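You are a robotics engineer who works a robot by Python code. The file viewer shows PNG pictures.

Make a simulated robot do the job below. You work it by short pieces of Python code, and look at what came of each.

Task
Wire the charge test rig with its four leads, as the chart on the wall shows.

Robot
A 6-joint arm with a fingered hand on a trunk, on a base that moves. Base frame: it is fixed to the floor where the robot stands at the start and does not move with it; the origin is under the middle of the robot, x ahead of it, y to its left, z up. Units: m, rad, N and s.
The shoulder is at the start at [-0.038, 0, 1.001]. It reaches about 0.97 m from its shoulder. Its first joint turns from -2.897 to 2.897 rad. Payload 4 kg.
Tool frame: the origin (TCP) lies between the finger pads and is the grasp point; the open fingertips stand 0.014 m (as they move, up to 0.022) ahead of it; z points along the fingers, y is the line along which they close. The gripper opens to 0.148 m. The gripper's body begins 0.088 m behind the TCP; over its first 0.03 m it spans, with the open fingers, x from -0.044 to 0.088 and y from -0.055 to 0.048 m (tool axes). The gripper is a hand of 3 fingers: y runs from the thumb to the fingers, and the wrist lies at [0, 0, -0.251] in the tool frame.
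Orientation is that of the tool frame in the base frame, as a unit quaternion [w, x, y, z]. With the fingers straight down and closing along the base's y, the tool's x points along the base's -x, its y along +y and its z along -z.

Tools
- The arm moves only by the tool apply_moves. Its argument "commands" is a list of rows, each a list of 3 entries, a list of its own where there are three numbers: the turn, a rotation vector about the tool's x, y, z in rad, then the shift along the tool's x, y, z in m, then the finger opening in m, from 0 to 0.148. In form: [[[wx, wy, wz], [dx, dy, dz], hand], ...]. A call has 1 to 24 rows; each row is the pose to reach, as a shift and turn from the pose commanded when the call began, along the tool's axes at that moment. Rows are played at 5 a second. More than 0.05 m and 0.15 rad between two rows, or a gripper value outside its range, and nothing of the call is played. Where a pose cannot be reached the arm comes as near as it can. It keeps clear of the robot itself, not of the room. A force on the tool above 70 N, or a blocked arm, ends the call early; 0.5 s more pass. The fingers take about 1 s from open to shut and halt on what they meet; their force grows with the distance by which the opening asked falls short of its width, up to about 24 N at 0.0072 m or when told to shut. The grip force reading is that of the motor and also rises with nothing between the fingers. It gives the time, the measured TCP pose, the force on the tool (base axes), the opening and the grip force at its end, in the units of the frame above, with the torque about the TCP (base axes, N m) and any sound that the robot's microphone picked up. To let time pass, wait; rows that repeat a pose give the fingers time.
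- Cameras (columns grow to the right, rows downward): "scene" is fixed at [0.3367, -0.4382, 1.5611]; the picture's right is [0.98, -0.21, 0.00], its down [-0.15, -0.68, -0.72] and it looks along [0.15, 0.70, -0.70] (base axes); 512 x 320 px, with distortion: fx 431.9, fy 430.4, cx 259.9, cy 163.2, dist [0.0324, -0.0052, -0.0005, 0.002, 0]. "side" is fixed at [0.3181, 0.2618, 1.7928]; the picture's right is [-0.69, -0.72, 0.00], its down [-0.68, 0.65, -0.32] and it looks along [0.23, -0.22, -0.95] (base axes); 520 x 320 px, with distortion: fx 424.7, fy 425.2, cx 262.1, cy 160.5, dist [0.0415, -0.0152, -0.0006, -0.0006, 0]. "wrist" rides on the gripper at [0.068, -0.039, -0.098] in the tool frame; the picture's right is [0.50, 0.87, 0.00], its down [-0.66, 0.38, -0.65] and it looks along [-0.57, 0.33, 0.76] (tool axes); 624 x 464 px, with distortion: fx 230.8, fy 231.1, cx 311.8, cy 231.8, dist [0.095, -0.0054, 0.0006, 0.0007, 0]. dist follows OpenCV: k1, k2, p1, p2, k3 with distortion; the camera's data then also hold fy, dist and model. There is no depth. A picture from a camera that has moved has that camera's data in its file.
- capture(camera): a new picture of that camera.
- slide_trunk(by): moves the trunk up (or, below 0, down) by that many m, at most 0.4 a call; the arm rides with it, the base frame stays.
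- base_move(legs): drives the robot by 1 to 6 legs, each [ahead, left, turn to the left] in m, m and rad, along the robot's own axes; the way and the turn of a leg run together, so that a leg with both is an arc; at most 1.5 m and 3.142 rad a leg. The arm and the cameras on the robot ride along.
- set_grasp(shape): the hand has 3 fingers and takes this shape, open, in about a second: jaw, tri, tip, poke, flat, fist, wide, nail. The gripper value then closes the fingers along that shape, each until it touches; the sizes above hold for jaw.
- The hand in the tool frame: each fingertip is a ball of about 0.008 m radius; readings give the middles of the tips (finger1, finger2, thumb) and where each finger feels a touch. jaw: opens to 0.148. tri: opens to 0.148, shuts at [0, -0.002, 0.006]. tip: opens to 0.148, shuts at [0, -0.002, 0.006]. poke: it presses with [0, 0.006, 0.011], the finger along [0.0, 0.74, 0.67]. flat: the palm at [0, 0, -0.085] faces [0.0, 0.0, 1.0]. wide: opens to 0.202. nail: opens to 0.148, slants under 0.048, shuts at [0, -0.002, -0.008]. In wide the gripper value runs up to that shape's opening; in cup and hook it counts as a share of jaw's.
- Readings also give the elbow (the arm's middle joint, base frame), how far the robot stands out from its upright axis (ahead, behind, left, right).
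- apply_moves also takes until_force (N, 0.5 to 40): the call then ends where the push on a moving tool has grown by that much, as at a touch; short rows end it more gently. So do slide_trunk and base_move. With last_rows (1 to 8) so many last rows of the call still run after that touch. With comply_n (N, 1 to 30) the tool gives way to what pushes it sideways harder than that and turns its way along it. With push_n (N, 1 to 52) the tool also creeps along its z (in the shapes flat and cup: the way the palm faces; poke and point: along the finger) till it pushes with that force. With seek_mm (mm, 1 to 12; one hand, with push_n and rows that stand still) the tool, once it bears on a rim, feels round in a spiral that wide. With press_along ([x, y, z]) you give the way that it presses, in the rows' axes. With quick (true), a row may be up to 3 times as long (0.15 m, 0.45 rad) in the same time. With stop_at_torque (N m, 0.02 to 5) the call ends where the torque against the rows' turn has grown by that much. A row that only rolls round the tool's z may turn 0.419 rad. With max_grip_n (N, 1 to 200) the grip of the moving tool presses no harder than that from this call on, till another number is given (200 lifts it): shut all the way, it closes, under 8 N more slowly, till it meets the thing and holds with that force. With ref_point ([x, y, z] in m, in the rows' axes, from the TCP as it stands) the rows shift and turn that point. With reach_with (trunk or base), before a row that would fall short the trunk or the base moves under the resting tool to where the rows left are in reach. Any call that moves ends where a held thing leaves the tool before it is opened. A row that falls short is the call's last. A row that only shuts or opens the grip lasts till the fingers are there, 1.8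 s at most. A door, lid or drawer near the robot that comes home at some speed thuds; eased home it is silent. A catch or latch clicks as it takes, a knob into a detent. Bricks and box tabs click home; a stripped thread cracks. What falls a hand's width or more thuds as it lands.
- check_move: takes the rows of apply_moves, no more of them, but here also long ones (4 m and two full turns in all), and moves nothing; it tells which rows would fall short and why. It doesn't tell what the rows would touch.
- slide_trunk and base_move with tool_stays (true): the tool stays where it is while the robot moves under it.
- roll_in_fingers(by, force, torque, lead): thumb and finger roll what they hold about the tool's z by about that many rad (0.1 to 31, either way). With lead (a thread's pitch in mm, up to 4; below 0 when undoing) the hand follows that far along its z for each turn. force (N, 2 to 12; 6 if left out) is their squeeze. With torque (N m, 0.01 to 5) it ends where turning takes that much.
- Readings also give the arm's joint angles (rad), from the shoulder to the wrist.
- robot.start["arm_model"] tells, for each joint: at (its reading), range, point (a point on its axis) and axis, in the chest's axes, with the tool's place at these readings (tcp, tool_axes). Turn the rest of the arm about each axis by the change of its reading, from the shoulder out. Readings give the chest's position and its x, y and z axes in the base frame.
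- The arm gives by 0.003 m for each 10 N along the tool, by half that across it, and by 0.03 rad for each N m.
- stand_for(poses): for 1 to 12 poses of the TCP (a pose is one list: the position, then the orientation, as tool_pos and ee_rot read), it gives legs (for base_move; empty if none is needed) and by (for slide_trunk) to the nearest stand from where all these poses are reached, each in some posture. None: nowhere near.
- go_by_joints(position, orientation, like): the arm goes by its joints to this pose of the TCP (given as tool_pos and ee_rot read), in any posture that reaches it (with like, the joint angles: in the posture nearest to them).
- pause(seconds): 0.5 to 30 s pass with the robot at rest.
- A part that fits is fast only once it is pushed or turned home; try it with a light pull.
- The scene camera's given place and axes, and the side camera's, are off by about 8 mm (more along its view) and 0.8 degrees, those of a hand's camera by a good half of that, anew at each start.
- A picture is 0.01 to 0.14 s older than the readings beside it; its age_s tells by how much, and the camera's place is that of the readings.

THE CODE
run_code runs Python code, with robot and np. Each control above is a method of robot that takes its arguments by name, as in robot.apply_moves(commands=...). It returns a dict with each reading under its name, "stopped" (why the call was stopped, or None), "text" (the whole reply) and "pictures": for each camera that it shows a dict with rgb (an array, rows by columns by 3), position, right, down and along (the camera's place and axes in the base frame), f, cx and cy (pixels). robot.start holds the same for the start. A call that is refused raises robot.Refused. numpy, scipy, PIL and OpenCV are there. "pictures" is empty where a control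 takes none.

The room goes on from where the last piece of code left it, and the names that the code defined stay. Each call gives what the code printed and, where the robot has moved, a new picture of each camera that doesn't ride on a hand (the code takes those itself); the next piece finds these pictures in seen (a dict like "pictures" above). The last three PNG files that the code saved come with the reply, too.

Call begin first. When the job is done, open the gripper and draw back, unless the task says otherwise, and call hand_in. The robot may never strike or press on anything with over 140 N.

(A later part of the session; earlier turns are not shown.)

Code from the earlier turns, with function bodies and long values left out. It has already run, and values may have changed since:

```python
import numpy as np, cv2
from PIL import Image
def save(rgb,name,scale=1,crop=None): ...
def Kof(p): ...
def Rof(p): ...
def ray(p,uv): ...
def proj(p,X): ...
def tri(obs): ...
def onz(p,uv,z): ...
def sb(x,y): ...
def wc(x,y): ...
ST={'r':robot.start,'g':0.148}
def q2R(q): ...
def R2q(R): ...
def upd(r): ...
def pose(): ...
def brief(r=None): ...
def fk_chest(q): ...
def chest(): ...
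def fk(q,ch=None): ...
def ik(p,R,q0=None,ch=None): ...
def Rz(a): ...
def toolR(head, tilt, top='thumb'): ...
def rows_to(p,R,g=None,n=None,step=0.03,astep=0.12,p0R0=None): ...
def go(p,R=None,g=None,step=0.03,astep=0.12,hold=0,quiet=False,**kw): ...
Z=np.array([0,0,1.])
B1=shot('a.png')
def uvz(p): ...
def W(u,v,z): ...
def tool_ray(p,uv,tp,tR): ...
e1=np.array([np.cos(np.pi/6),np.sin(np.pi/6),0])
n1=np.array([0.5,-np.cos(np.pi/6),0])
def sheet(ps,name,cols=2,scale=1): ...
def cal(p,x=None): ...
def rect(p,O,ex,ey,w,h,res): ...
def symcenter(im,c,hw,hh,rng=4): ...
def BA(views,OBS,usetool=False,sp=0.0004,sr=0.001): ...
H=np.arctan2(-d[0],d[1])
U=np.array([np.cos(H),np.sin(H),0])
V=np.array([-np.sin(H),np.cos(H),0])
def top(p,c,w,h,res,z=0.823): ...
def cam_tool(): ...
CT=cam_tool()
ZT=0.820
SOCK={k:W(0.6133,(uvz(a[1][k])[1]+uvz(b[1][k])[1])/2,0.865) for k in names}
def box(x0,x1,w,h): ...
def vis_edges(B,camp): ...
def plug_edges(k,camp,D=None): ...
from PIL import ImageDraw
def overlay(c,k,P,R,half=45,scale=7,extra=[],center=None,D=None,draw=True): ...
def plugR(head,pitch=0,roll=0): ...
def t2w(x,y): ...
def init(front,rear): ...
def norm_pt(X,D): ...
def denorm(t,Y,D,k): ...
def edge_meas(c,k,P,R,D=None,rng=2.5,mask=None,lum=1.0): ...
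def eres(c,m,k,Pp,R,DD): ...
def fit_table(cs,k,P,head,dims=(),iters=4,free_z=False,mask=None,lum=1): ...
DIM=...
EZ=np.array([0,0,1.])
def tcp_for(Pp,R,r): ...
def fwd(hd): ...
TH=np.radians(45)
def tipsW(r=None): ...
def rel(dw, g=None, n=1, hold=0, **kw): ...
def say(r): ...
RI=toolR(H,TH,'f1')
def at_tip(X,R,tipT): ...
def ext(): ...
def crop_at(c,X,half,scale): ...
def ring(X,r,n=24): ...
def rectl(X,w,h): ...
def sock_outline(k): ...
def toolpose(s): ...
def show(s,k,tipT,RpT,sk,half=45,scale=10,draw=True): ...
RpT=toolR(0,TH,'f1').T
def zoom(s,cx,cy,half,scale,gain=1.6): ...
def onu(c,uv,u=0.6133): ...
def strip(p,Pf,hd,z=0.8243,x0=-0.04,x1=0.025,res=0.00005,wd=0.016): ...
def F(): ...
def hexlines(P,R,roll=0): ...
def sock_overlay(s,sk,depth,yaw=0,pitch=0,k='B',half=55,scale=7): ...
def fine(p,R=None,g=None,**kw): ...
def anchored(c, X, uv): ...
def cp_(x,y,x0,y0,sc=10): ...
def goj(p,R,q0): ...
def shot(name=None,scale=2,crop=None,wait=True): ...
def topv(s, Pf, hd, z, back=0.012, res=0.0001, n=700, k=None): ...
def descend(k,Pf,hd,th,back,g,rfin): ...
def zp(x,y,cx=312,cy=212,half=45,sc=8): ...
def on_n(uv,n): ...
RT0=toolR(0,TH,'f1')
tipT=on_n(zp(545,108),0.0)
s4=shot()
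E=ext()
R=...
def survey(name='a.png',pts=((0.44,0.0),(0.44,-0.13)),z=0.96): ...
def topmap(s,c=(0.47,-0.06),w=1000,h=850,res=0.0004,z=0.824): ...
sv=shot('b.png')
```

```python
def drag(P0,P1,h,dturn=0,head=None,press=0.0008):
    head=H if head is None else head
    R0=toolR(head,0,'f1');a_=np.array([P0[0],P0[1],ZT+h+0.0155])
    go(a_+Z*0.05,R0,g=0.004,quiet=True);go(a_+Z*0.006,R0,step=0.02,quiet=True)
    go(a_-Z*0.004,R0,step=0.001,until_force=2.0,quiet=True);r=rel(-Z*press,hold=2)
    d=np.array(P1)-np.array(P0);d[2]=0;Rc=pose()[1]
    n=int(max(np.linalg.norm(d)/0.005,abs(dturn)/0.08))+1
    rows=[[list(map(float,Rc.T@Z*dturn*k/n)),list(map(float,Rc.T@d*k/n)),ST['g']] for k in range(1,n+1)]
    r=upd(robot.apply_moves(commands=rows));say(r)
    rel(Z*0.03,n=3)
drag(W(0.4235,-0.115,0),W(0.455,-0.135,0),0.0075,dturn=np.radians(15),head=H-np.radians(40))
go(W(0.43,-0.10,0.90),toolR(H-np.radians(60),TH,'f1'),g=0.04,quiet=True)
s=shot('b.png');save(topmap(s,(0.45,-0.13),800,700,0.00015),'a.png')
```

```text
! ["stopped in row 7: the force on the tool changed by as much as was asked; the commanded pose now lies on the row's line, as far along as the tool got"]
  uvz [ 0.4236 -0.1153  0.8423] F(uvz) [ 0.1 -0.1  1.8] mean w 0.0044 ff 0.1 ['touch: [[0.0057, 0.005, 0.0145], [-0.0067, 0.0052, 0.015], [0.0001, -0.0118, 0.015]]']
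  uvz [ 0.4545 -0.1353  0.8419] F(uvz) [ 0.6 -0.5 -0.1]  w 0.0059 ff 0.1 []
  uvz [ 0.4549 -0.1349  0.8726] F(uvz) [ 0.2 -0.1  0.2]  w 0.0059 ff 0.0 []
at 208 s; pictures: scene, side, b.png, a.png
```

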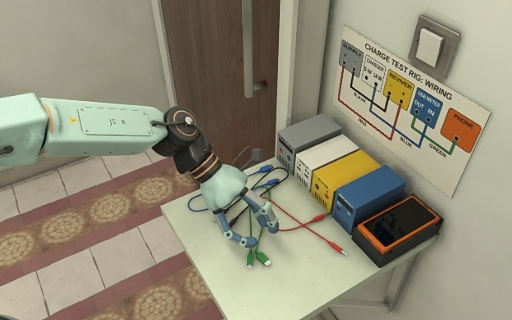

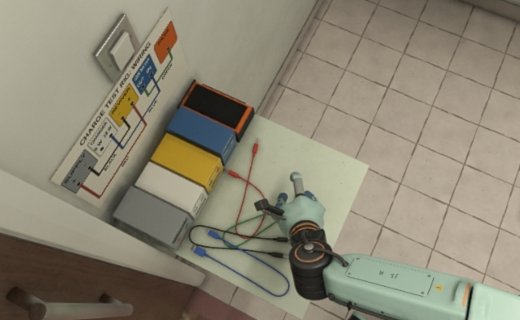

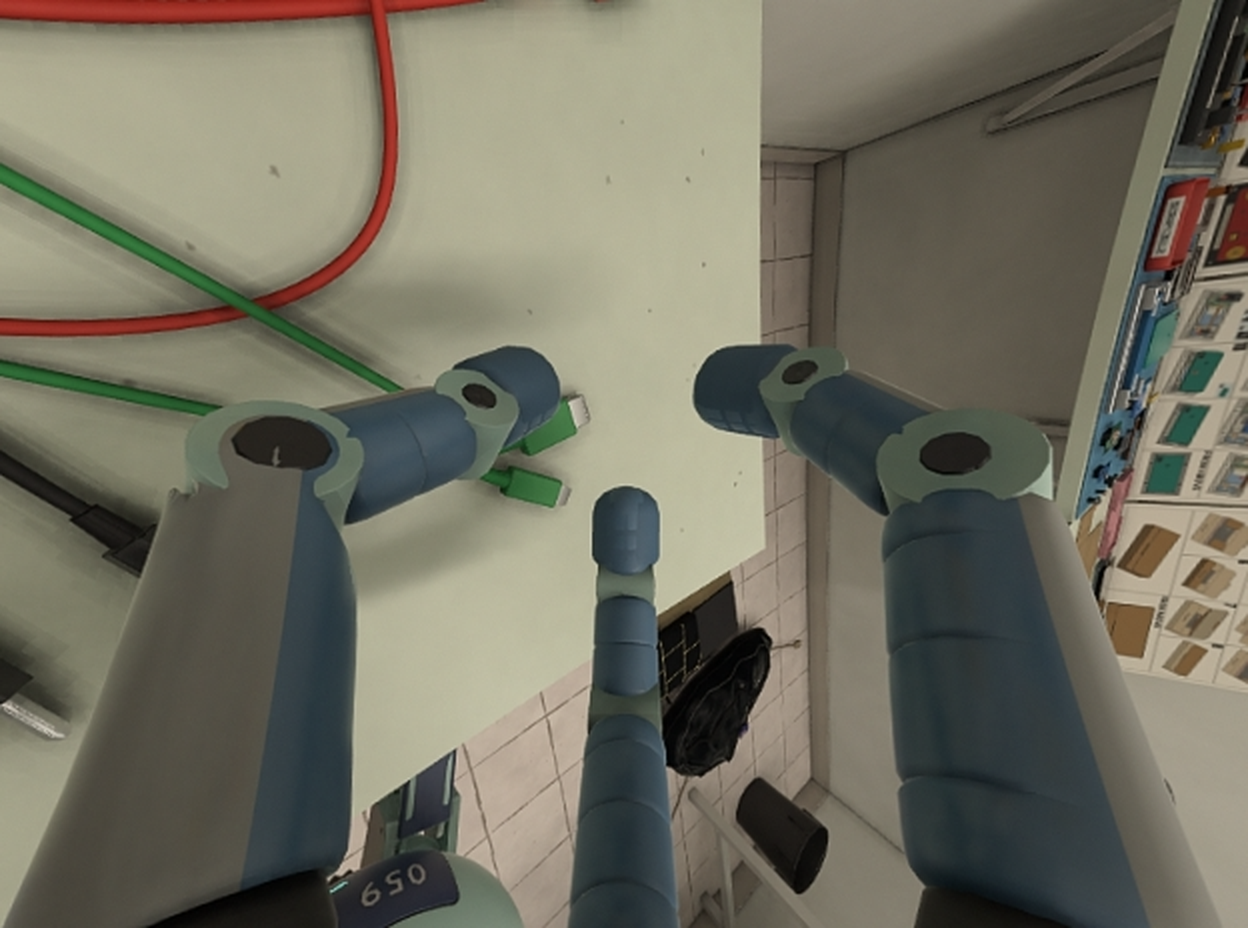

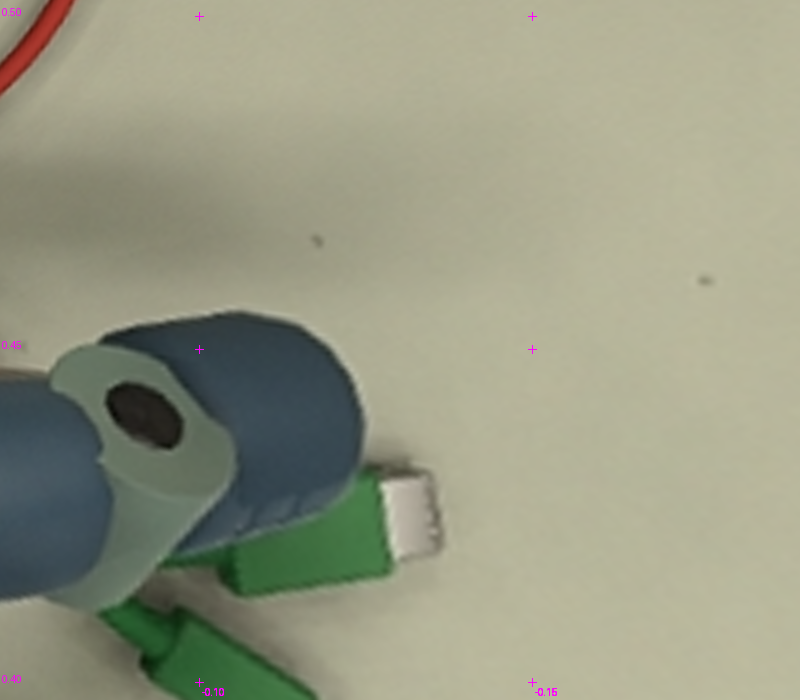

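```python
def fpush(path,head=None,h=0.0015,tilt=-15):
    R=toolR(H if head is None else head,np.radians(tilt),'f1');off=R@(0.082*e1+0.006*EZ)
    P=[W(u,v,ZT+0.0095+h)-off for u,v in path]
    go(P[0]+Z*0.05,R,g=0.148,quiet=True,hold=2);go(P[0]+Z*0.012,R,step=0.02,quiet=True)
    go(P[0],R,step=0.002,until_force=2.0,quiet=True);say(ST['r'])
    if ST['r']['stopped']: rel(Z*0.001)
    for a_,b_ in zip(P,P[1:]):
        r=rel(b_-a_,n=int(np.linalg.norm(b_-a_)/0.004)+1,until_force=5.0)
        if r['stopped']: break
    rel(Z*0.04,n=3)
go(W(0.42,-0.08,0.93),toolR(H-np.radians(60),0,'f1'),quiet=True)
fpush([(0.406,-0.140),(0.411,-0.119),(0.415,-0.109),(0.445,-0.116)],head=H-np.radians(60))
go(W(0.43,-0.12,0.90),toolR(H-np.radians(60),TH,'f1'),g=0.06,quiet=True)
s=shot('b.png');save(topmap(s,(0.44,-0.12),800,700,0.00015),'a.png')
```

```text
uvz [ 0.3683 -0.0728  0.857 ] F(uvz) [ 0.2 -0.2 -0.3]  w 0.1473 ff 0.1 []
  uvz [ 0.3723 -0.0532  0.8598] F(uvz) [-0.2 -0.6 -0.2]  w 0.1473 ff 0.1 []
  uvz [ 0.3765 -0.0417  0.8592] F(uvz) [-0.6 -0.2  0. ]  w 0.1474 ff 0.1 []
  uvz [ 0.4056 -0.0484  0.8596] F(uvz) [ 1.2 -0.2 -0.3]  w 0.1474 ff 0.0 []
  uvz [ 0.4064 -0.0498  0.8983] F(uvz) [-0.5  0.6 -0.2]  w 0.1474 ff 0.0 []
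at 222 s; pictures: scene, side, b.png, a.png
```

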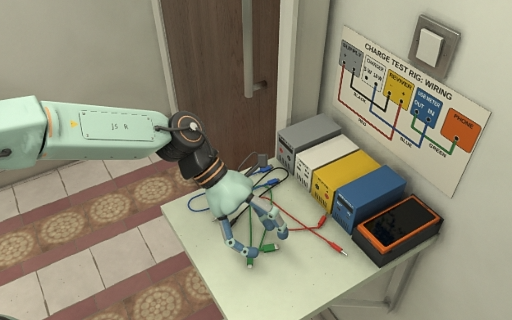

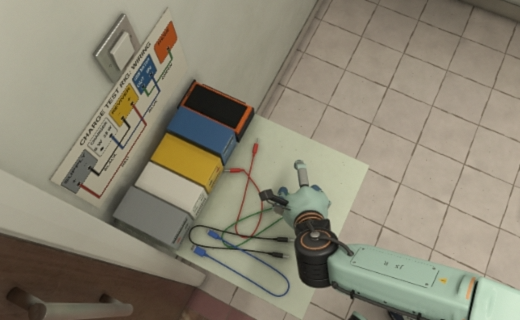

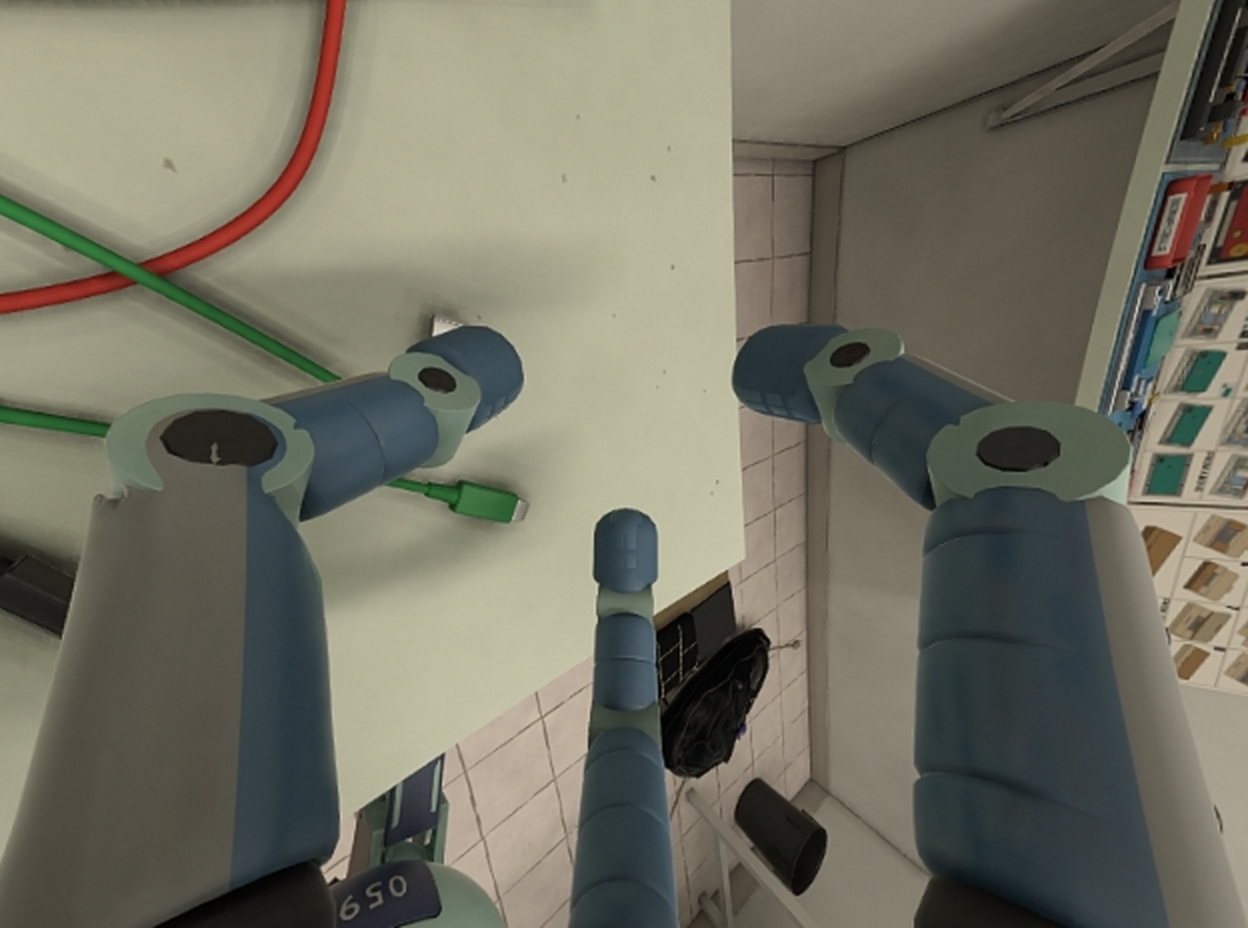

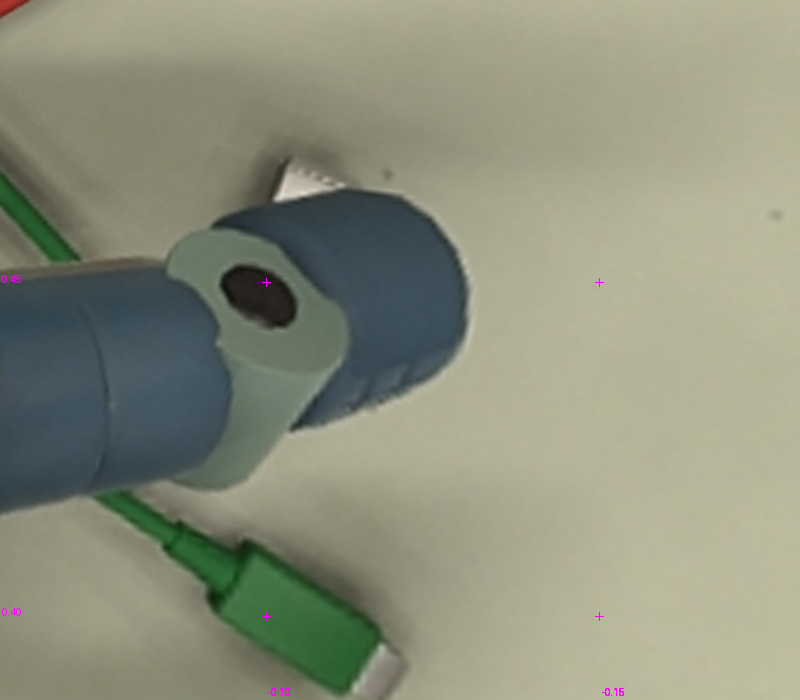

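```python
def survey():
    p,R=pose()
    if p[2]<0.93: go(p+Z*(0.95-p[2]),quiet=True)
    go(W(0.41,-0.08,0.98),toolR(H,np.radians(10),'f1'),g=0.148,quiet=True)
    go(W(0.40,-0.06,1.0),toolR(H,0,'f2'),quiet=True);sv=shot();save(topmap(sv),'a.png');return sv
sv=survey()
```

```text
at 229 s; pictures: scene, side, a.png
```

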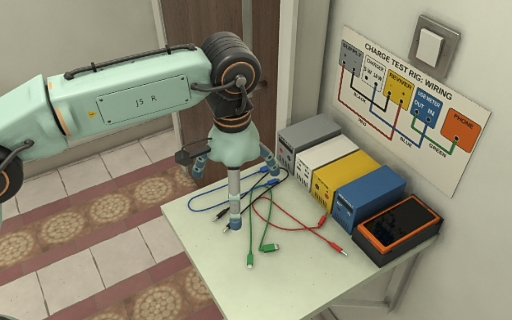

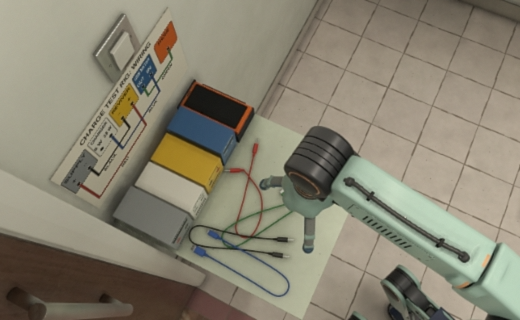

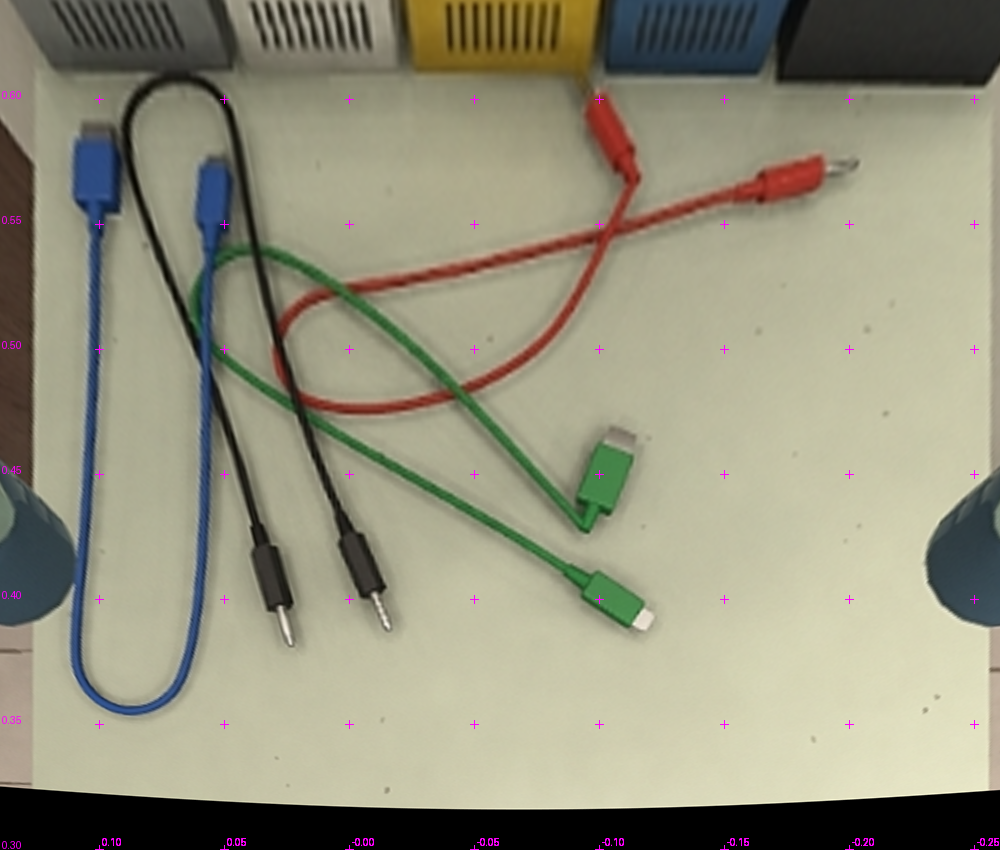

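```python
def hover(k,Pf,hd,th=None,dz=0.018,g=0.045,name='a.png'):
    th=TH if th is None else th
    R=toolR(hd,th,'f1');pin=Pf-fwd(hd)*0.03;pin[2]=ZT+0.0105
    T=tcp_for(pin,R,0.015);p,_=pose()
    go(T+Z*0.07,R,g=g,quiet=True);go(T+Z*dz-np.cross(Z,fwd(hd))*0.008,R,step=0.02,quiet=True)
    s=shot();print(ST['r']['joint angles']);return s
Pf=topmap.f(617,446);hd=H-np.radians(19.7)
s=hover('A',Pf,hd)
Pf,hd,_=fit_table([toolpose(s)[0]],'A',Pf,hd,lum=0,mask=lambda X:X[0]>0)
sheet([topv(s,Pf,hd,ZT+0.0038,k='A'),overlay(toolpose(s)[0],'A',Pf,plugR(hd),50,7)],'a.png')
```

```text
[-0.141, -0.099, 0.0, 2.124, -0.916, 0.147, 2.033]
A uvz [ 0.4613 -0.108   0.8236] head-H -21.9 {} n 31 med 0.35
at 235 s; pictures: scene, side, a.png
```

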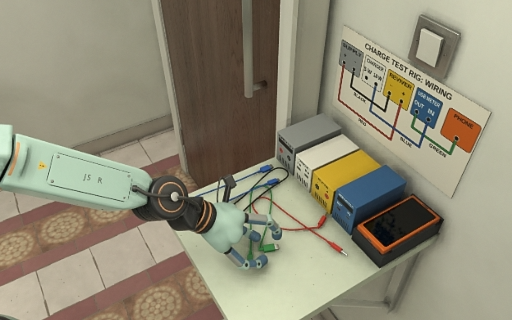

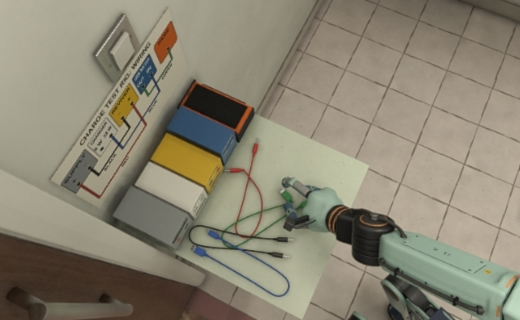

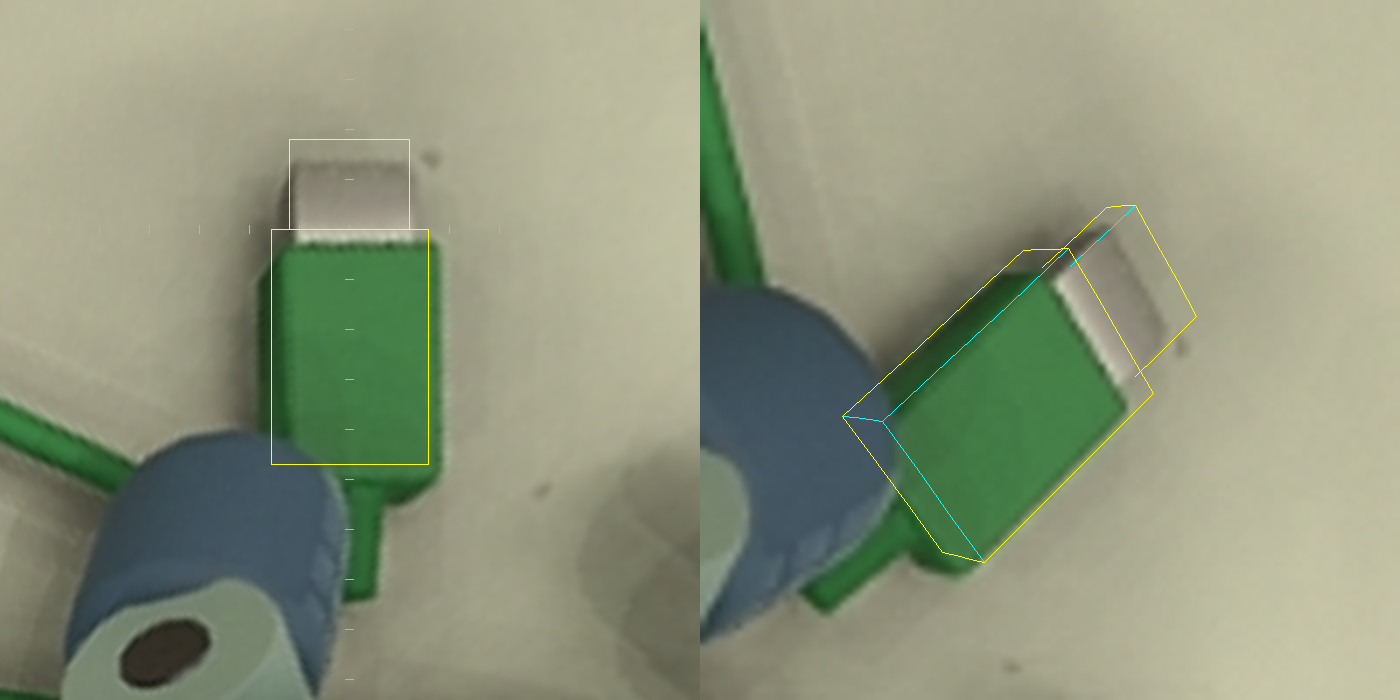

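```python
DIM['A'].update(L=0.0238,h=0.0076,w=0.0157)
Pf,hd,_=fit_table([toolpose(s)[0]],'A',Pf-fwd(hd)*0.0028,hd,lum=0,mask=lambda X:X[0]>0)
for th in (45,42,40,35):
    R=toolR(hd,np.radians(th),'f1');print(th,ik(tcp_for(Pf-fwd(hd)*0.019+Z*0.007,R,0.0145),R))
th=np.radians(40)
s1=descend('A',Pf,hd,th,0.019,0.022,0.0145)
sheet([topv(s1,Pf,hd,ZT+0.0038,k='A'),overlay(toolpose(s1)[0],'A',Pf,plugR(hd),50,7)],'a.png');print(ST['r']['joint angles'])
```

```text
A uvz [ 0.4579 -0.1068  0.8238] head-H -24.2 {} n 36 med 0.39 
45 (array([-0.2006, -0.0415,  0.    ,  2.1126, -1.3328,  0.2329,  2.5344]), 1.8541713760428034e-13)
42 (array([-0.1942, -0.0341,  0.    ,  2.0704, -0.9869,  0.2554,  2.1875]), 1.6426304070135978e-08)
40 (array([-0.1899, -0.0275,  0.    ,  2.0413, -0.8026,  0.284 ,  2.0026]), 3.9400843009432966e-10)
35 (array([-0.1789, -0.0056,  0.    ,  1.9656, -0.4968,  0.3826,  1.6959]), 2.708563945991516e-11)
  ! ['touch: [-, -, [-0.0051, -0.0196, 0.0158]]', "stopped in row 9: the force on the tool changed by as much as was asked; the commanded pose now lies on the row's line, as far along as the tool got"]
  uvz [ 0.443  -0.1009  0.8398] F(uvz) [ 0.1 -0.   2.5]  w 0.0221 ff 0.1 ['touch: [-, -, [-0.0051, -0.0196, 0.0158]]', "stopped in row 9: the force on the tool changed by as much as was asked; the commanded pose now lies on the row's line, as far along as the tool got"]
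  tips in plug frame mm
 [[  1.7  -0.5  28.5]
 [-19.4 -16.8   9.4]
 [-18.4  15.1   9.3]]
[-0.188, -0.024, 0.0, 2.039, -0.826, 0.279, 2.03]
at 240 s; pictures: scene, side, a.png
```

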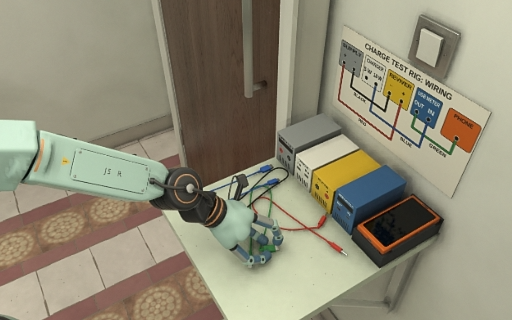

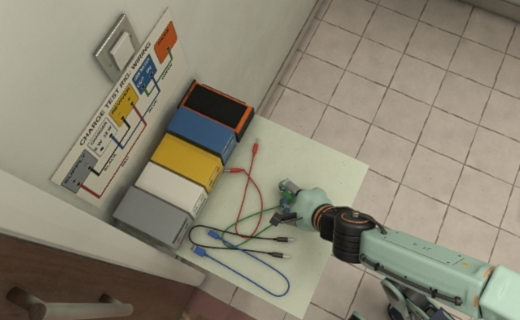

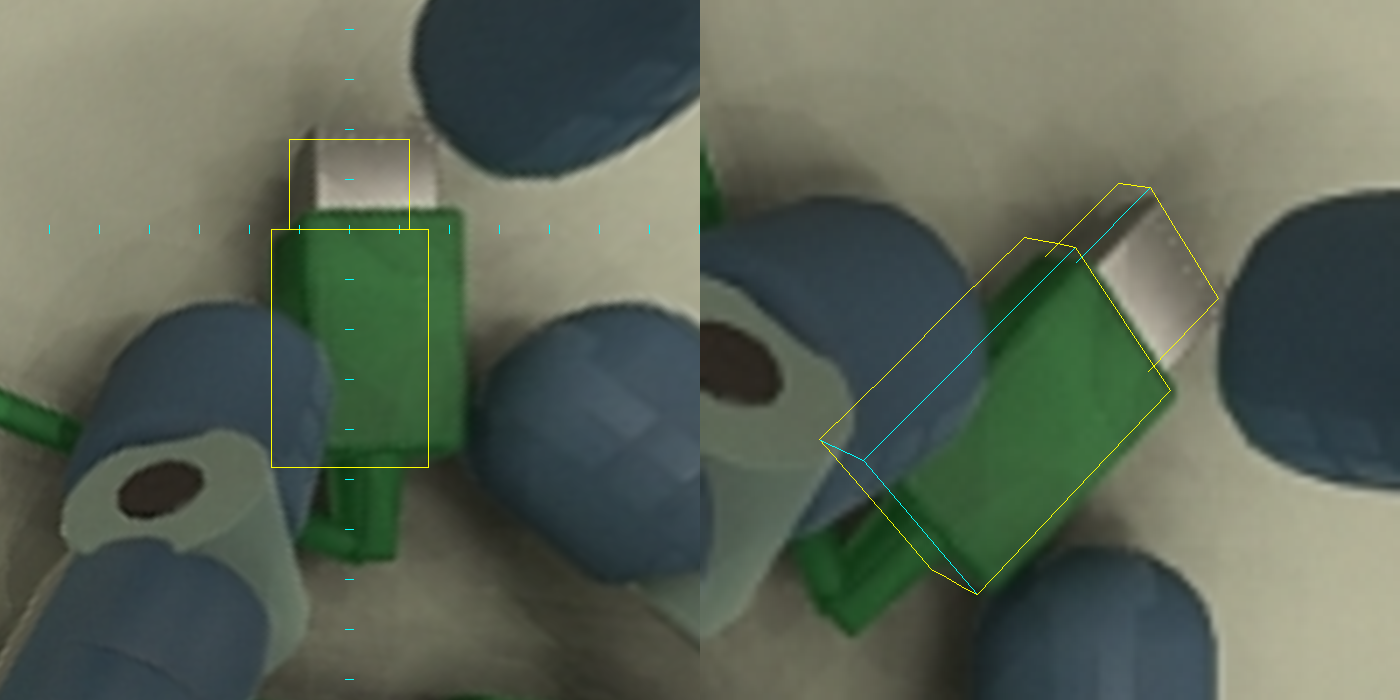

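```python
def down_axis(): return list(map(float,pose()[1].T@-Z))
def press_close(g1,grip):
    r=upd(robot.apply_moves(commands=[[[0,0,0],[0,0,0],g1]]*4,push_n=3,press_along=down_axis()));ST['g']=g1;say(r);print('  ',r['fingertips'])
    r=upd(robot.apply_moves(commands=[[[0,0,0],[0,0,0],0.0]]*4,push_n=3,press_along=down_axis(),max_grip_n=grip));ST['g']=0.0;say(r);print('  ',r['fingertips'])
press_close(0.0185,8)
s2=shot();print(((tipsW()-[Pf[0],Pf[1],ZT])@plugR(hd)*1000).round(1))
r=rel(Z*0.012,n=4,hold=1)
s3=shot();print(r['fingertips'])
r=upd(robot.pause(seconds=5));say(r);s4=shot()
sheet([zoom(x,312,212,45,7,1.4) for x in (s2,s3,s4)],'a.png',cols=3)
```

```text
uvz [ 0.4431 -0.1007  0.8401] F(uvz) [0.3 0.1 3.8] mean w 0.0184 ff 1.2 ['touch: [-, [-0.0091, 0.0019, 0.0048], [-0.0047, -0.0118, 0.0087]]']
   [[0.0108, 0.0072, 0.0041], [-0.0103, 0.0095, 0.0041], [-0.0002, -0.0122, 0.0026]]
  uvz [ 0.4431 -0.1008  0.8408] F(uvz) [0.2 0.9 3.5] mean w 0.0157 ff 7.5 ['touch: [-, [-0.0074, 0.0026, 0.0092], [-0.0047, -0.0124, 0.0105]]']
   [[0.0047, 0.0022, 0.0011], [-0.007, 0.0084, 0.0037], [0.0002, -0.0116, 0.0039]]
[[-11.4  -0.2  23.3]
 [-15.2 -11.3  16.8]
 [-17.7   9.6  14.2]]
  uvz [ 0.4423 -0.1017  0.8515] F(uvz) [ 0.3 -0.   0.5]  w 0.0164 ff 3.4 ['touch: [-, [-0.0084, 0.0005, 0.0078], [-0.0049, -0.013, 0.0134]]']
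[[0.0096, 0.0065, 0.0032], [-0.0096, 0.0072, 0.0047], [0.0, -0.0132, 0.0049]]
  uvz [ 0.4423 -0.1018  0.8516] F(uvz) [-0.   0.  -0.1] mean w 0.0169 ff 3.5 ['touch: [-, [-0.0088, 0.0003, 0.0085], [-0.0054, -0.0137, 0.0133]]']
at 250 s; pictures: scene, side, a.png
```

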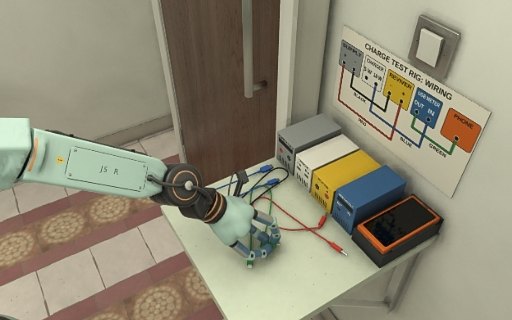

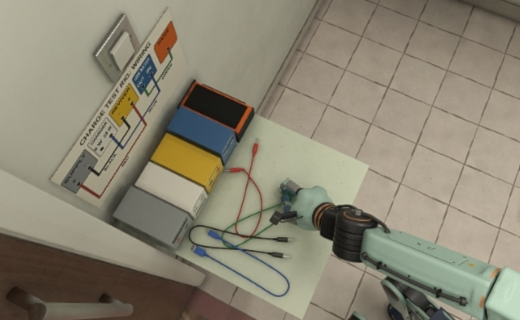

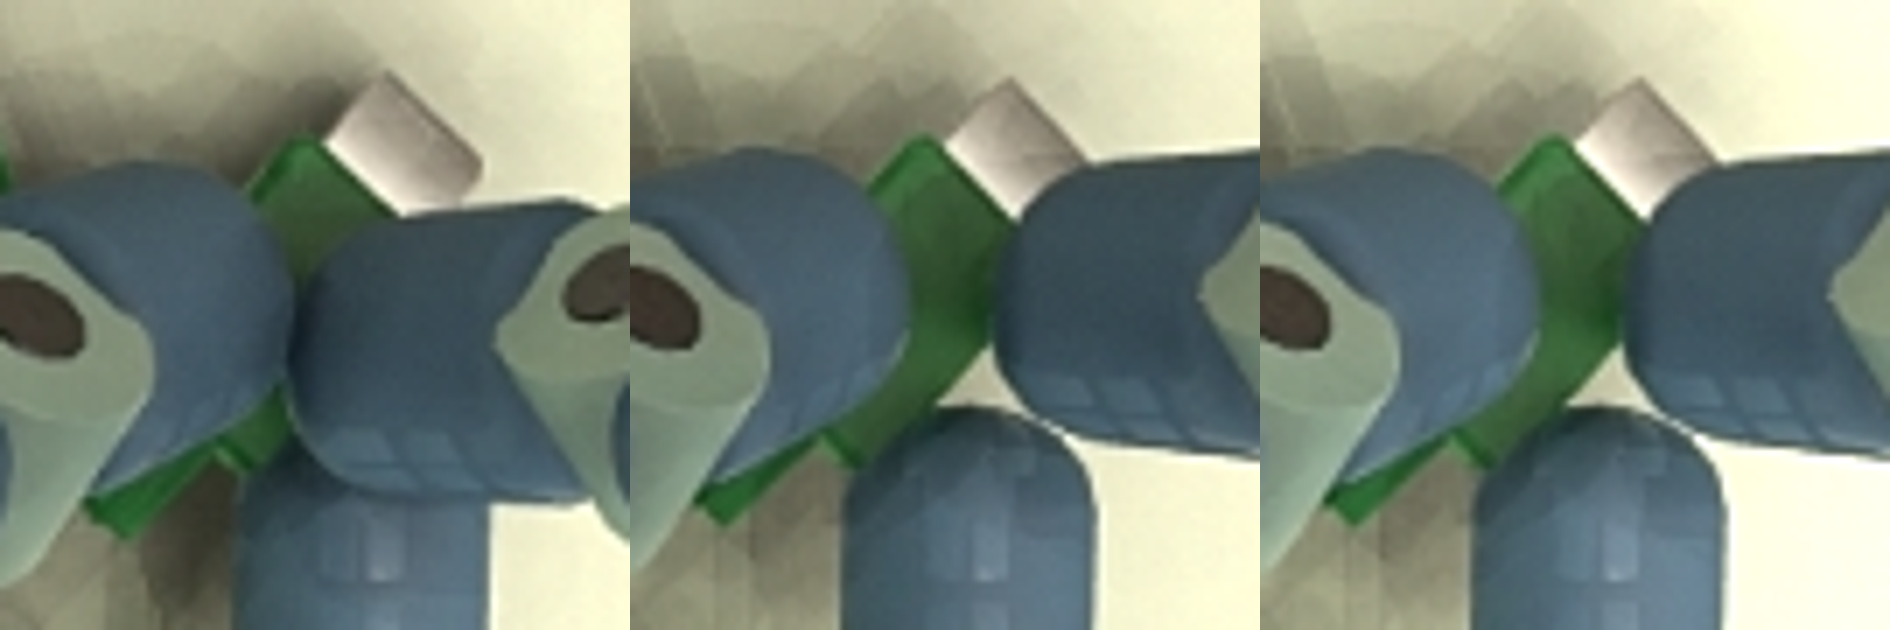

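```python
tl=[s4]
for f in [14,24]:
    r=rel([0,0,0],hold=4,max_grip_n=f);print(r['fingertips']);tl.append(shot())
sheet([zoom(x,312,212,45,7,1.4) for x in tl],'a.png',cols=3)
```

```text
uvz [ 0.4423 -0.1017  0.8516] F(uvz) [-0.4  0.1 -0.1] mean w 0.0151 ff 6.1 ['touch: [-, [-0.0077, 0.0019, 0.0111], [-0.0053, -0.0129, 0.0132]]']
[[0.007, 0.0045, 0.0016], [-0.0077, 0.0064, 0.0028], [0.0, -0.0132, 0.0049]]
  uvz [ 0.4423 -0.1018  0.8516] F(uvz) [ 0.2 -0.2 -0.2] mean w 0.0139 ff 10.6 ['touch: [-, [-0.004, 0.0041, 0.0072], [-0.0027, -0.0111, 0.0117]]']
[[0.0035, 0.001, -0.0003], [-0.0059, 0.0087, 0.0031], [0.0, -0.0106, 0.0039]]
at 253 s; pictures: scene, side, a.png
```

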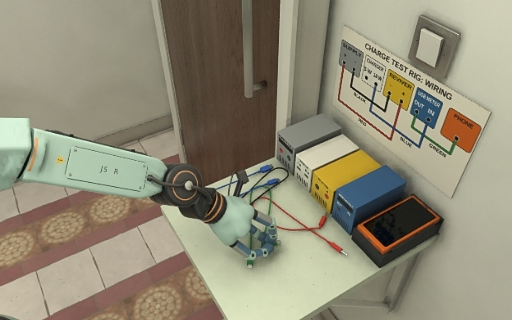

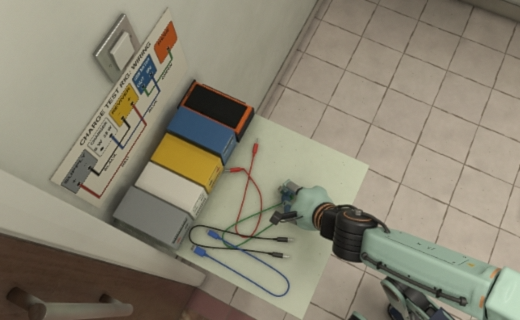

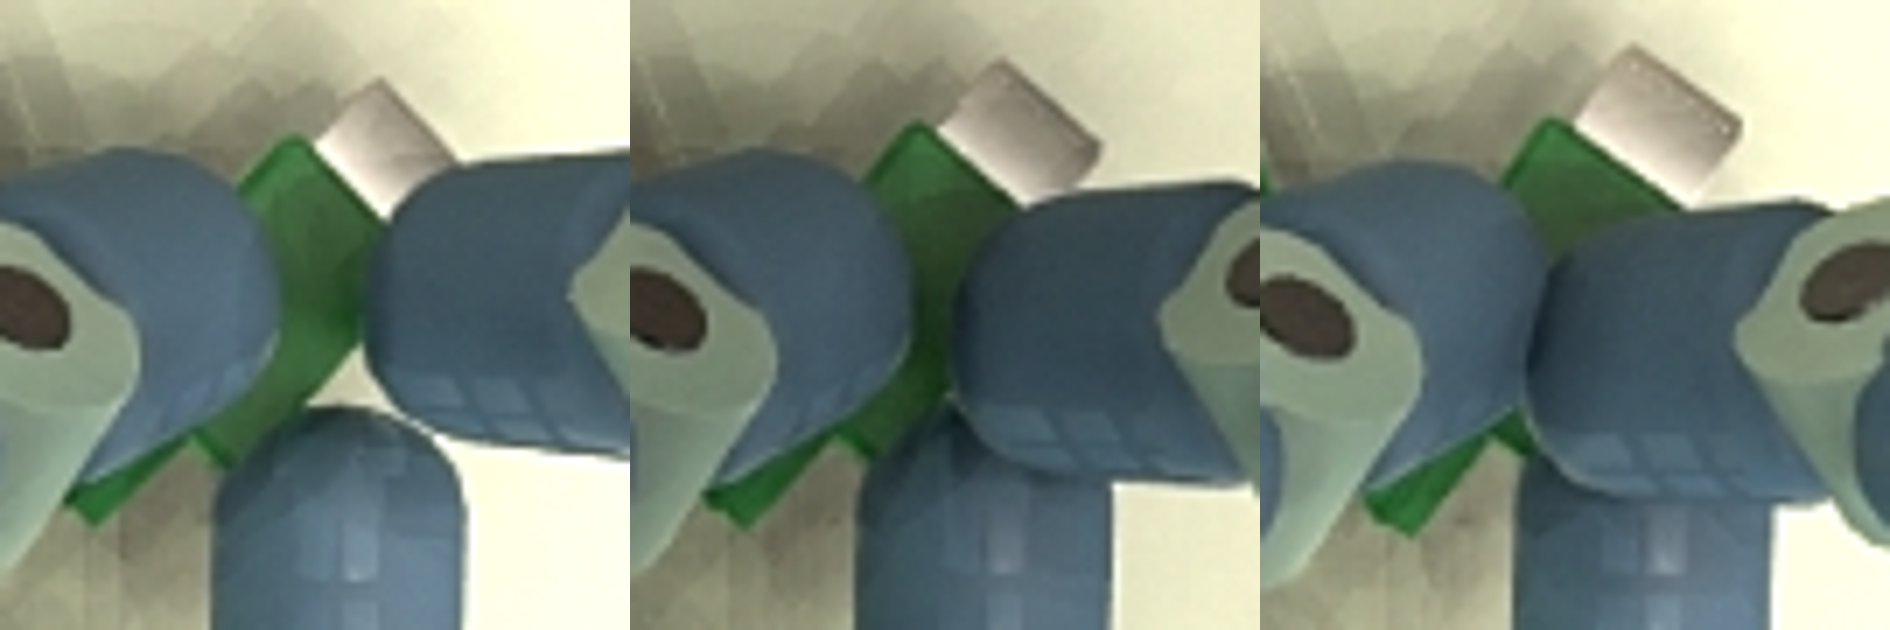

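```python
r=rel(-Z*0.010,n=10,until_force=2.0)
r=rel([0,0,0],g=0.028,hold=1)
rel(Z*0.015,n=2)
s=shot();c=toolpose(s)[0]
Pf2,hd2,_=fit_table([c],'A',Pf,hd,lum=0,mask=lambda X:X[0]>0)
sheet([topv(s,Pf2,hd2,ZT+0.0038,k='A'),overlay(c,'A',Pf2,plugR(hd2),50,7)],'a.png')
```

```text
uvz [ 0.4434 -0.1011  0.8417] F(uvz) [ 0.  -0.5 -0.4]  w 0.0139 ff 10.2 ['touch: [-, [-0.0039, 0.0036, 0.0077], [-0.0031, -0.0107, 0.0115]]']
  uvz [ 0.4433 -0.1011  0.8417] F(uvz) [ 0.  -0.3  0.1] mean w 0.0283 ff 0.0 []
  uvz [ 0.4431 -0.1019  0.8563] F(uvz) [ 0.1 -0.3 -0.7]  w 0.0282 ff 0.1 []
A uvz [ 0.4574 -0.1071  0.8238] head-H -20.9 {} n 29 med 0.12
at 258 s; pictures: scene, side, a.png
```

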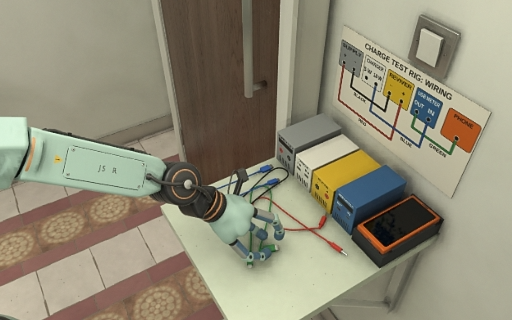

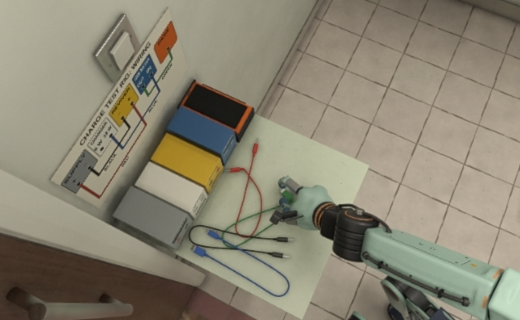

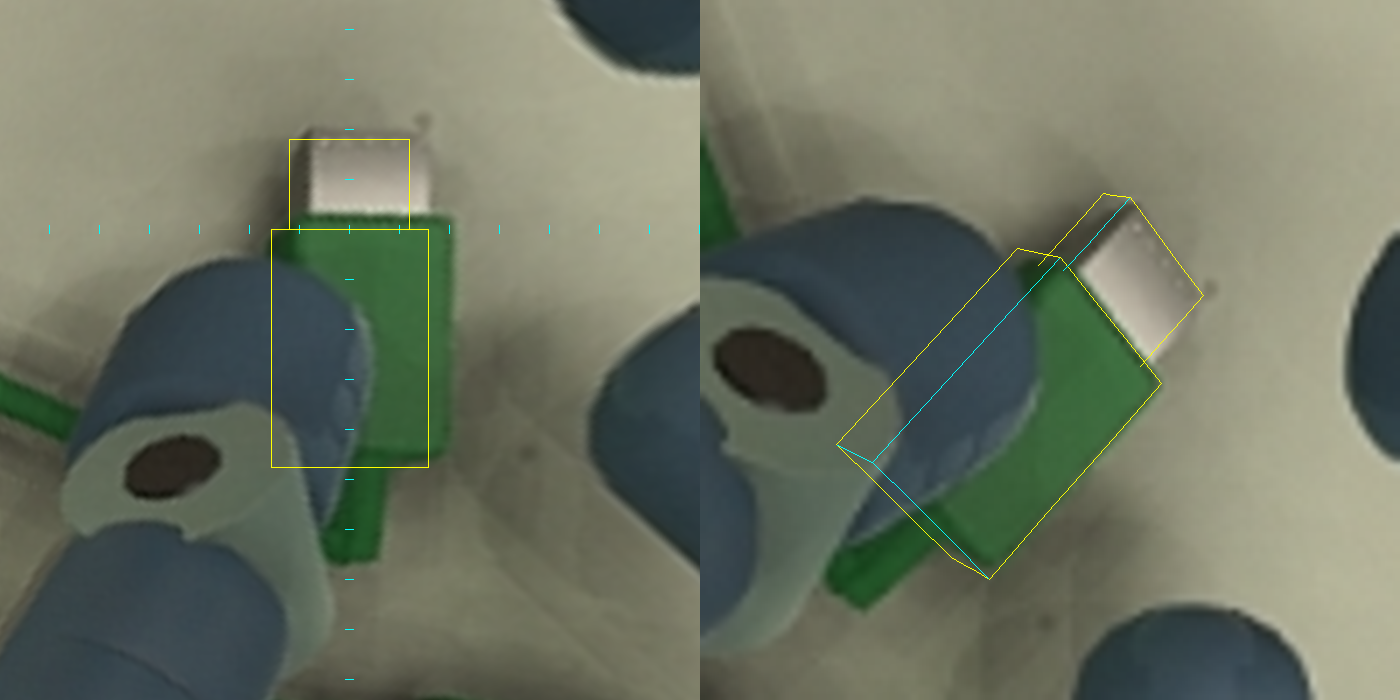

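```python
cp,cR=chest();print(uvz(cp))
def chs(du,dv,dz=0,turn=0): return (cp+U*du+V*dv+Z*dz,Rz(turn)@cR)
for du,dv in [(0,-0.2),(0.03,-0.3),(0.05,-0.36),(0.08,-0.4),(0.0,0.15),(0.03,0.22)]:
    ch=chs(du,dv,0,H);print('stand',du,dv)
    for th in (35,45):
        out=[]
        for sk in ['S+','18W','R+','IN','PH']:
            q,e=ik(SOCK[sk]-U*0.02+Z*0.012,toolR(H,np.radians(th),'thumb'),q0=[0,.3,0,1.5,-.5*np.sign(-dv),.6,-2.5*np.sign(-dv)],ch=ch);out.append('%s(%.2f %.2f %.2f %.2f%s)'%(sk,q[3],q[4],q[5],q[6],' X' if e>1e-3 else ''))
        print('  ',th,' '.join(out))
    out=[]
    for u,v,h_ in [(0.44,-0.1,-21),(0.40,-0.1,-125),(0.41,0.0,-162),(0.57,-0.17,-77),(0.56,0.1,0),(0.58,-0.11,25)]:
        q,e=ik(W(u,v,0.84),toolR(H+np.radians(h_),TH,'thumb'),q0=[0,.3,0,1.5,-.5*np.sign(-dv),.6,-2.5*np.sign(-dv)-np.radians(h_)*.7],ch=ch);out.append('%d(%.2f %.2f %.2f %.2f%s)'%(h_,q[3],q[4],q[5],q[6],' X' if e>1e-3 else ''))
    print('   picks',' '.join(out))
```

```text
[-0.1344  0.0486  0.8707]
stand 0 -0.2
   35 S+(1.14 -0.50 0.81 -2.45) 18W(1.33 -0.36 0.68 -2.66) R+(1.39 -0.20 0.62 -2.88) IN(1.43 -0.12 0.59 -3.00 X) PH(1.44 -0.15 0.56 -3.00 X)
   45 S+(1.35 -0.83 0.60 -2.13) 18W(1.52 -0.68 0.43 -2.34) R+(1.59 -0.43 0.34 -2.65) IN(1.61 -0.13 0.29 -3.00 X) PH(1.62 -0.16 0.27 -3.00 X)
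   picks -21(2.10 -1.32 0.55 -1.39) -125(1.08 -0.52 1.90 -0.60) -162(0.89 -0.07 2.01 0.02 X) -77(0.98 -0.86 1.41 -1.34) 0(1.54 -1.03 0.52 -1.89) 25(1.64 -2.19 -0.45 -1.26)
stand 0.03 -0.3
   35 S+(0.99 -0.61 0.94 -2.28) 18W(1.29 -0.55 0.76 -2.38) R+(1.43 -0.45 0.66 -2.53) IN(1.51 -0.30 0.59 -2.74) PH(1.54 -0.12 0.55 -2.99)
   45 S+(1.22 -0.91 0.76 -1.99) 18W(1.48 -0.91 0.58 -2.03) R+(1.61 -0.83 0.45 -2.16) IN(1.68 -0.65 0.34 -2.40) PH(1.72 -0.28 0.27 -2.82)
   picks -21(2.05 -1.28 0.78 -1.26) -125(1.01 -0.45 2.00 -0.44) -162(0.86 0.03 2.01 0.20 X) -77(0.96 -0.87 1.54 -1.23) 0(1.41 -1.07 0.70 -1.78) 25(1.81 -0.31 0.10 -3.00 X)
stand 0.05 -0.36
   35 S+(0.84 -0.64 1.04 -2.23) 18W(1.24 -0.63 0.84 -2.25) R+(1.41 -0.57 0.72 -2.35) IN(1.52 -0.47 0.63 -2.51) PH(1.59 -0.31 0.56 -2.73)
   45 S+(1.09 -0.93 0.86 -1.95) 18W(1.43 -0.97 0.68 -1.93) R+(1.59 -0.95 0.55 -1.98) IN(1.70 -0.88 0.42 -2.11) PH(1.76 -0.69 0.31 -2.35)
   picks -21(1.99 -1.24 0.91 -1.20) -125(1.00 -0.40 2.01 -0.34 X) -162(0.81 0.09 2.01 0.31 X) -77(0.90 -0.86 1.63 -1.18) 0(1.30 -1.06 0.80 -1.75) 25(1.80 -0.27 0.14 -3.00 X)
stand 0.08 -0.4
   35 S+(0.81 -0.68 1.10 -2.16) 18W(1.25 -0.69 0.88 -2.14) R+(1.45 -0.66 0.76 -2.21) IN(1.58 -0.59 0.65 -2.34) PH(1.67 -0.46 0.57 -2.53)
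   45 S+(1.05 -0.96 0.93 -1.89) 18W(1.43 -1.02 0.75 -1.83) R+(1.61 -1.04 0.62 -1.84) IN(1.74 -1.02 0.49 -1.92) PH(1.83 -0.92 0.37 -2.07)
   picks -21(1.97 -1.22 1.00 -1.14) -125(1.03 -0.35 2.01 -0.25 X) -162(0.80 0.13 2.01 0.39 X) -77(0.94 -0.85 1.67 -1.10) 0(1.26 -1.07 0.87 -1.70) 25(1.83 -0.24 0.14 -3.00)
stand 0.0 0.15
   35 S+(1.38 0.25 0.63 2.81) 18W(1.24 0.44 0.74 2.54) R+(1.08 0.52 0.85 2.42) IN(0.83 0.55 0.99 2.38) PH(0.21 0.54 1.28 2.47 X)
   45 S+(1.57 0.53 0.36 2.54) 18W(1.45 0.78 0.51 2.21) R+(1.30 0.84 0.64 2.11) IN(1.09 0.84 0.77 2.09) PH(0.81 0.81 0.91 2.13)
   picks -21(1.93 1.23 0.28 1.86) -125(1.16 2.48 -1.53 2.05) -162(0.79 2.77 -2.01 2.53 X) -77(0.89 2.44 -1.01 1.33) 0(1.75 0.84 0.26 2.21) 25(1.01 0.98 1.07 1.66)
stand 0.03 0.22
   35 S+(1.44 0.44 0.65 2.55) 18W(1.24 0.57 0.80 2.35) R+(1.02 0.61 0.93 2.29) IN(0.67 0.61 1.10 2.30) PH(0.21 0.61 1.28 2.36 X)
   45 S+(1.62 0.82 0.44 2.17) 18W(1.43 0.92 0.62 2.01) R+(1.24 0.91 0.75 1.99) IN(0.97 0.88 0.88 2.02) PH(0.53 0.82 1.07 2.15)
   picks -21(1.87 1.29 0.43 1.71) -125(1.20 2.47 -1.43 1.96) -162(0.74 2.72 -2.01 2.40 X) -77(0.92 2.49 -0.91 1.23) 0(1.78 1.11 0.38 1.85) 25(0.84 0.98 1.20 1.65)
at 258 s; pictures: none, as the robot has not moved
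```

```python
print('bag',onz(cal(B1),wc(825,352),0),onz(cal(B1),wc(945,312),0))
go(pose()[0]+Z*0.08,quiet=True)
go(np.array([0.32,0.02,1.0]),toolR(0,np.radians(10),'f1'),g=0.03)
r=upd(robot.base_move(legs=[[0,-0.305,0],[0.167,0,0],[0,0,0.344]]));print(r['text'])
```

```text
bag [-0.1863 -0.7579  0.    ] [-0.0923 -1.0104  0.    ]
  at [0.3204 0.0186 0.9986] err mm [ 0.4 -1.4 -1.4] rot err [ 0.0018 -0.0032  0.0025] F [0.4, -0.5, 0.6] w 0.0302 J [-0.066, -0.232, 0.0, 1.642, -0.028, 1.309, 1.114] stop None
t: 266.0
tool_pos: [0.4569, -0.1403, 0.998]
ee_rot: [0.008, 0.903, 0.421, 0.088]
wrist_force: [0.5, 0.5, 0.5]
moment: [0.01, 0.03, 0.0]
gripper_width: 0.0302
finger_force: 0.0
shape: tip
fingertips: [[0.0206, 0.0111, 0.0054], [-0.0206, 0.0114, 0.0067], [-0.0005, -0.0229, 0.0062]]
joint angles: [-0.068, -0.23, 0.0, 1.641, -0.03, 1.311, 1.115]
elbow: [0.0956, -0.2948, 1.2351]
trunk travel left (down, up): [-0.017, 0.3]
robot x, y, heading: [0.0663, -0.3044, 0.35]
stands out: [0.478, 0.309, 0.348, 0.26]
chest position: [0.0261, -0.3172, 0.87]
chest axes: [[0.9116, 0.3314, -0.2431], [-0.3416, 0.9398, 0.0], [0.2285, 0.0831, 0.97]]
at 266 s; pictures: scene, side
```

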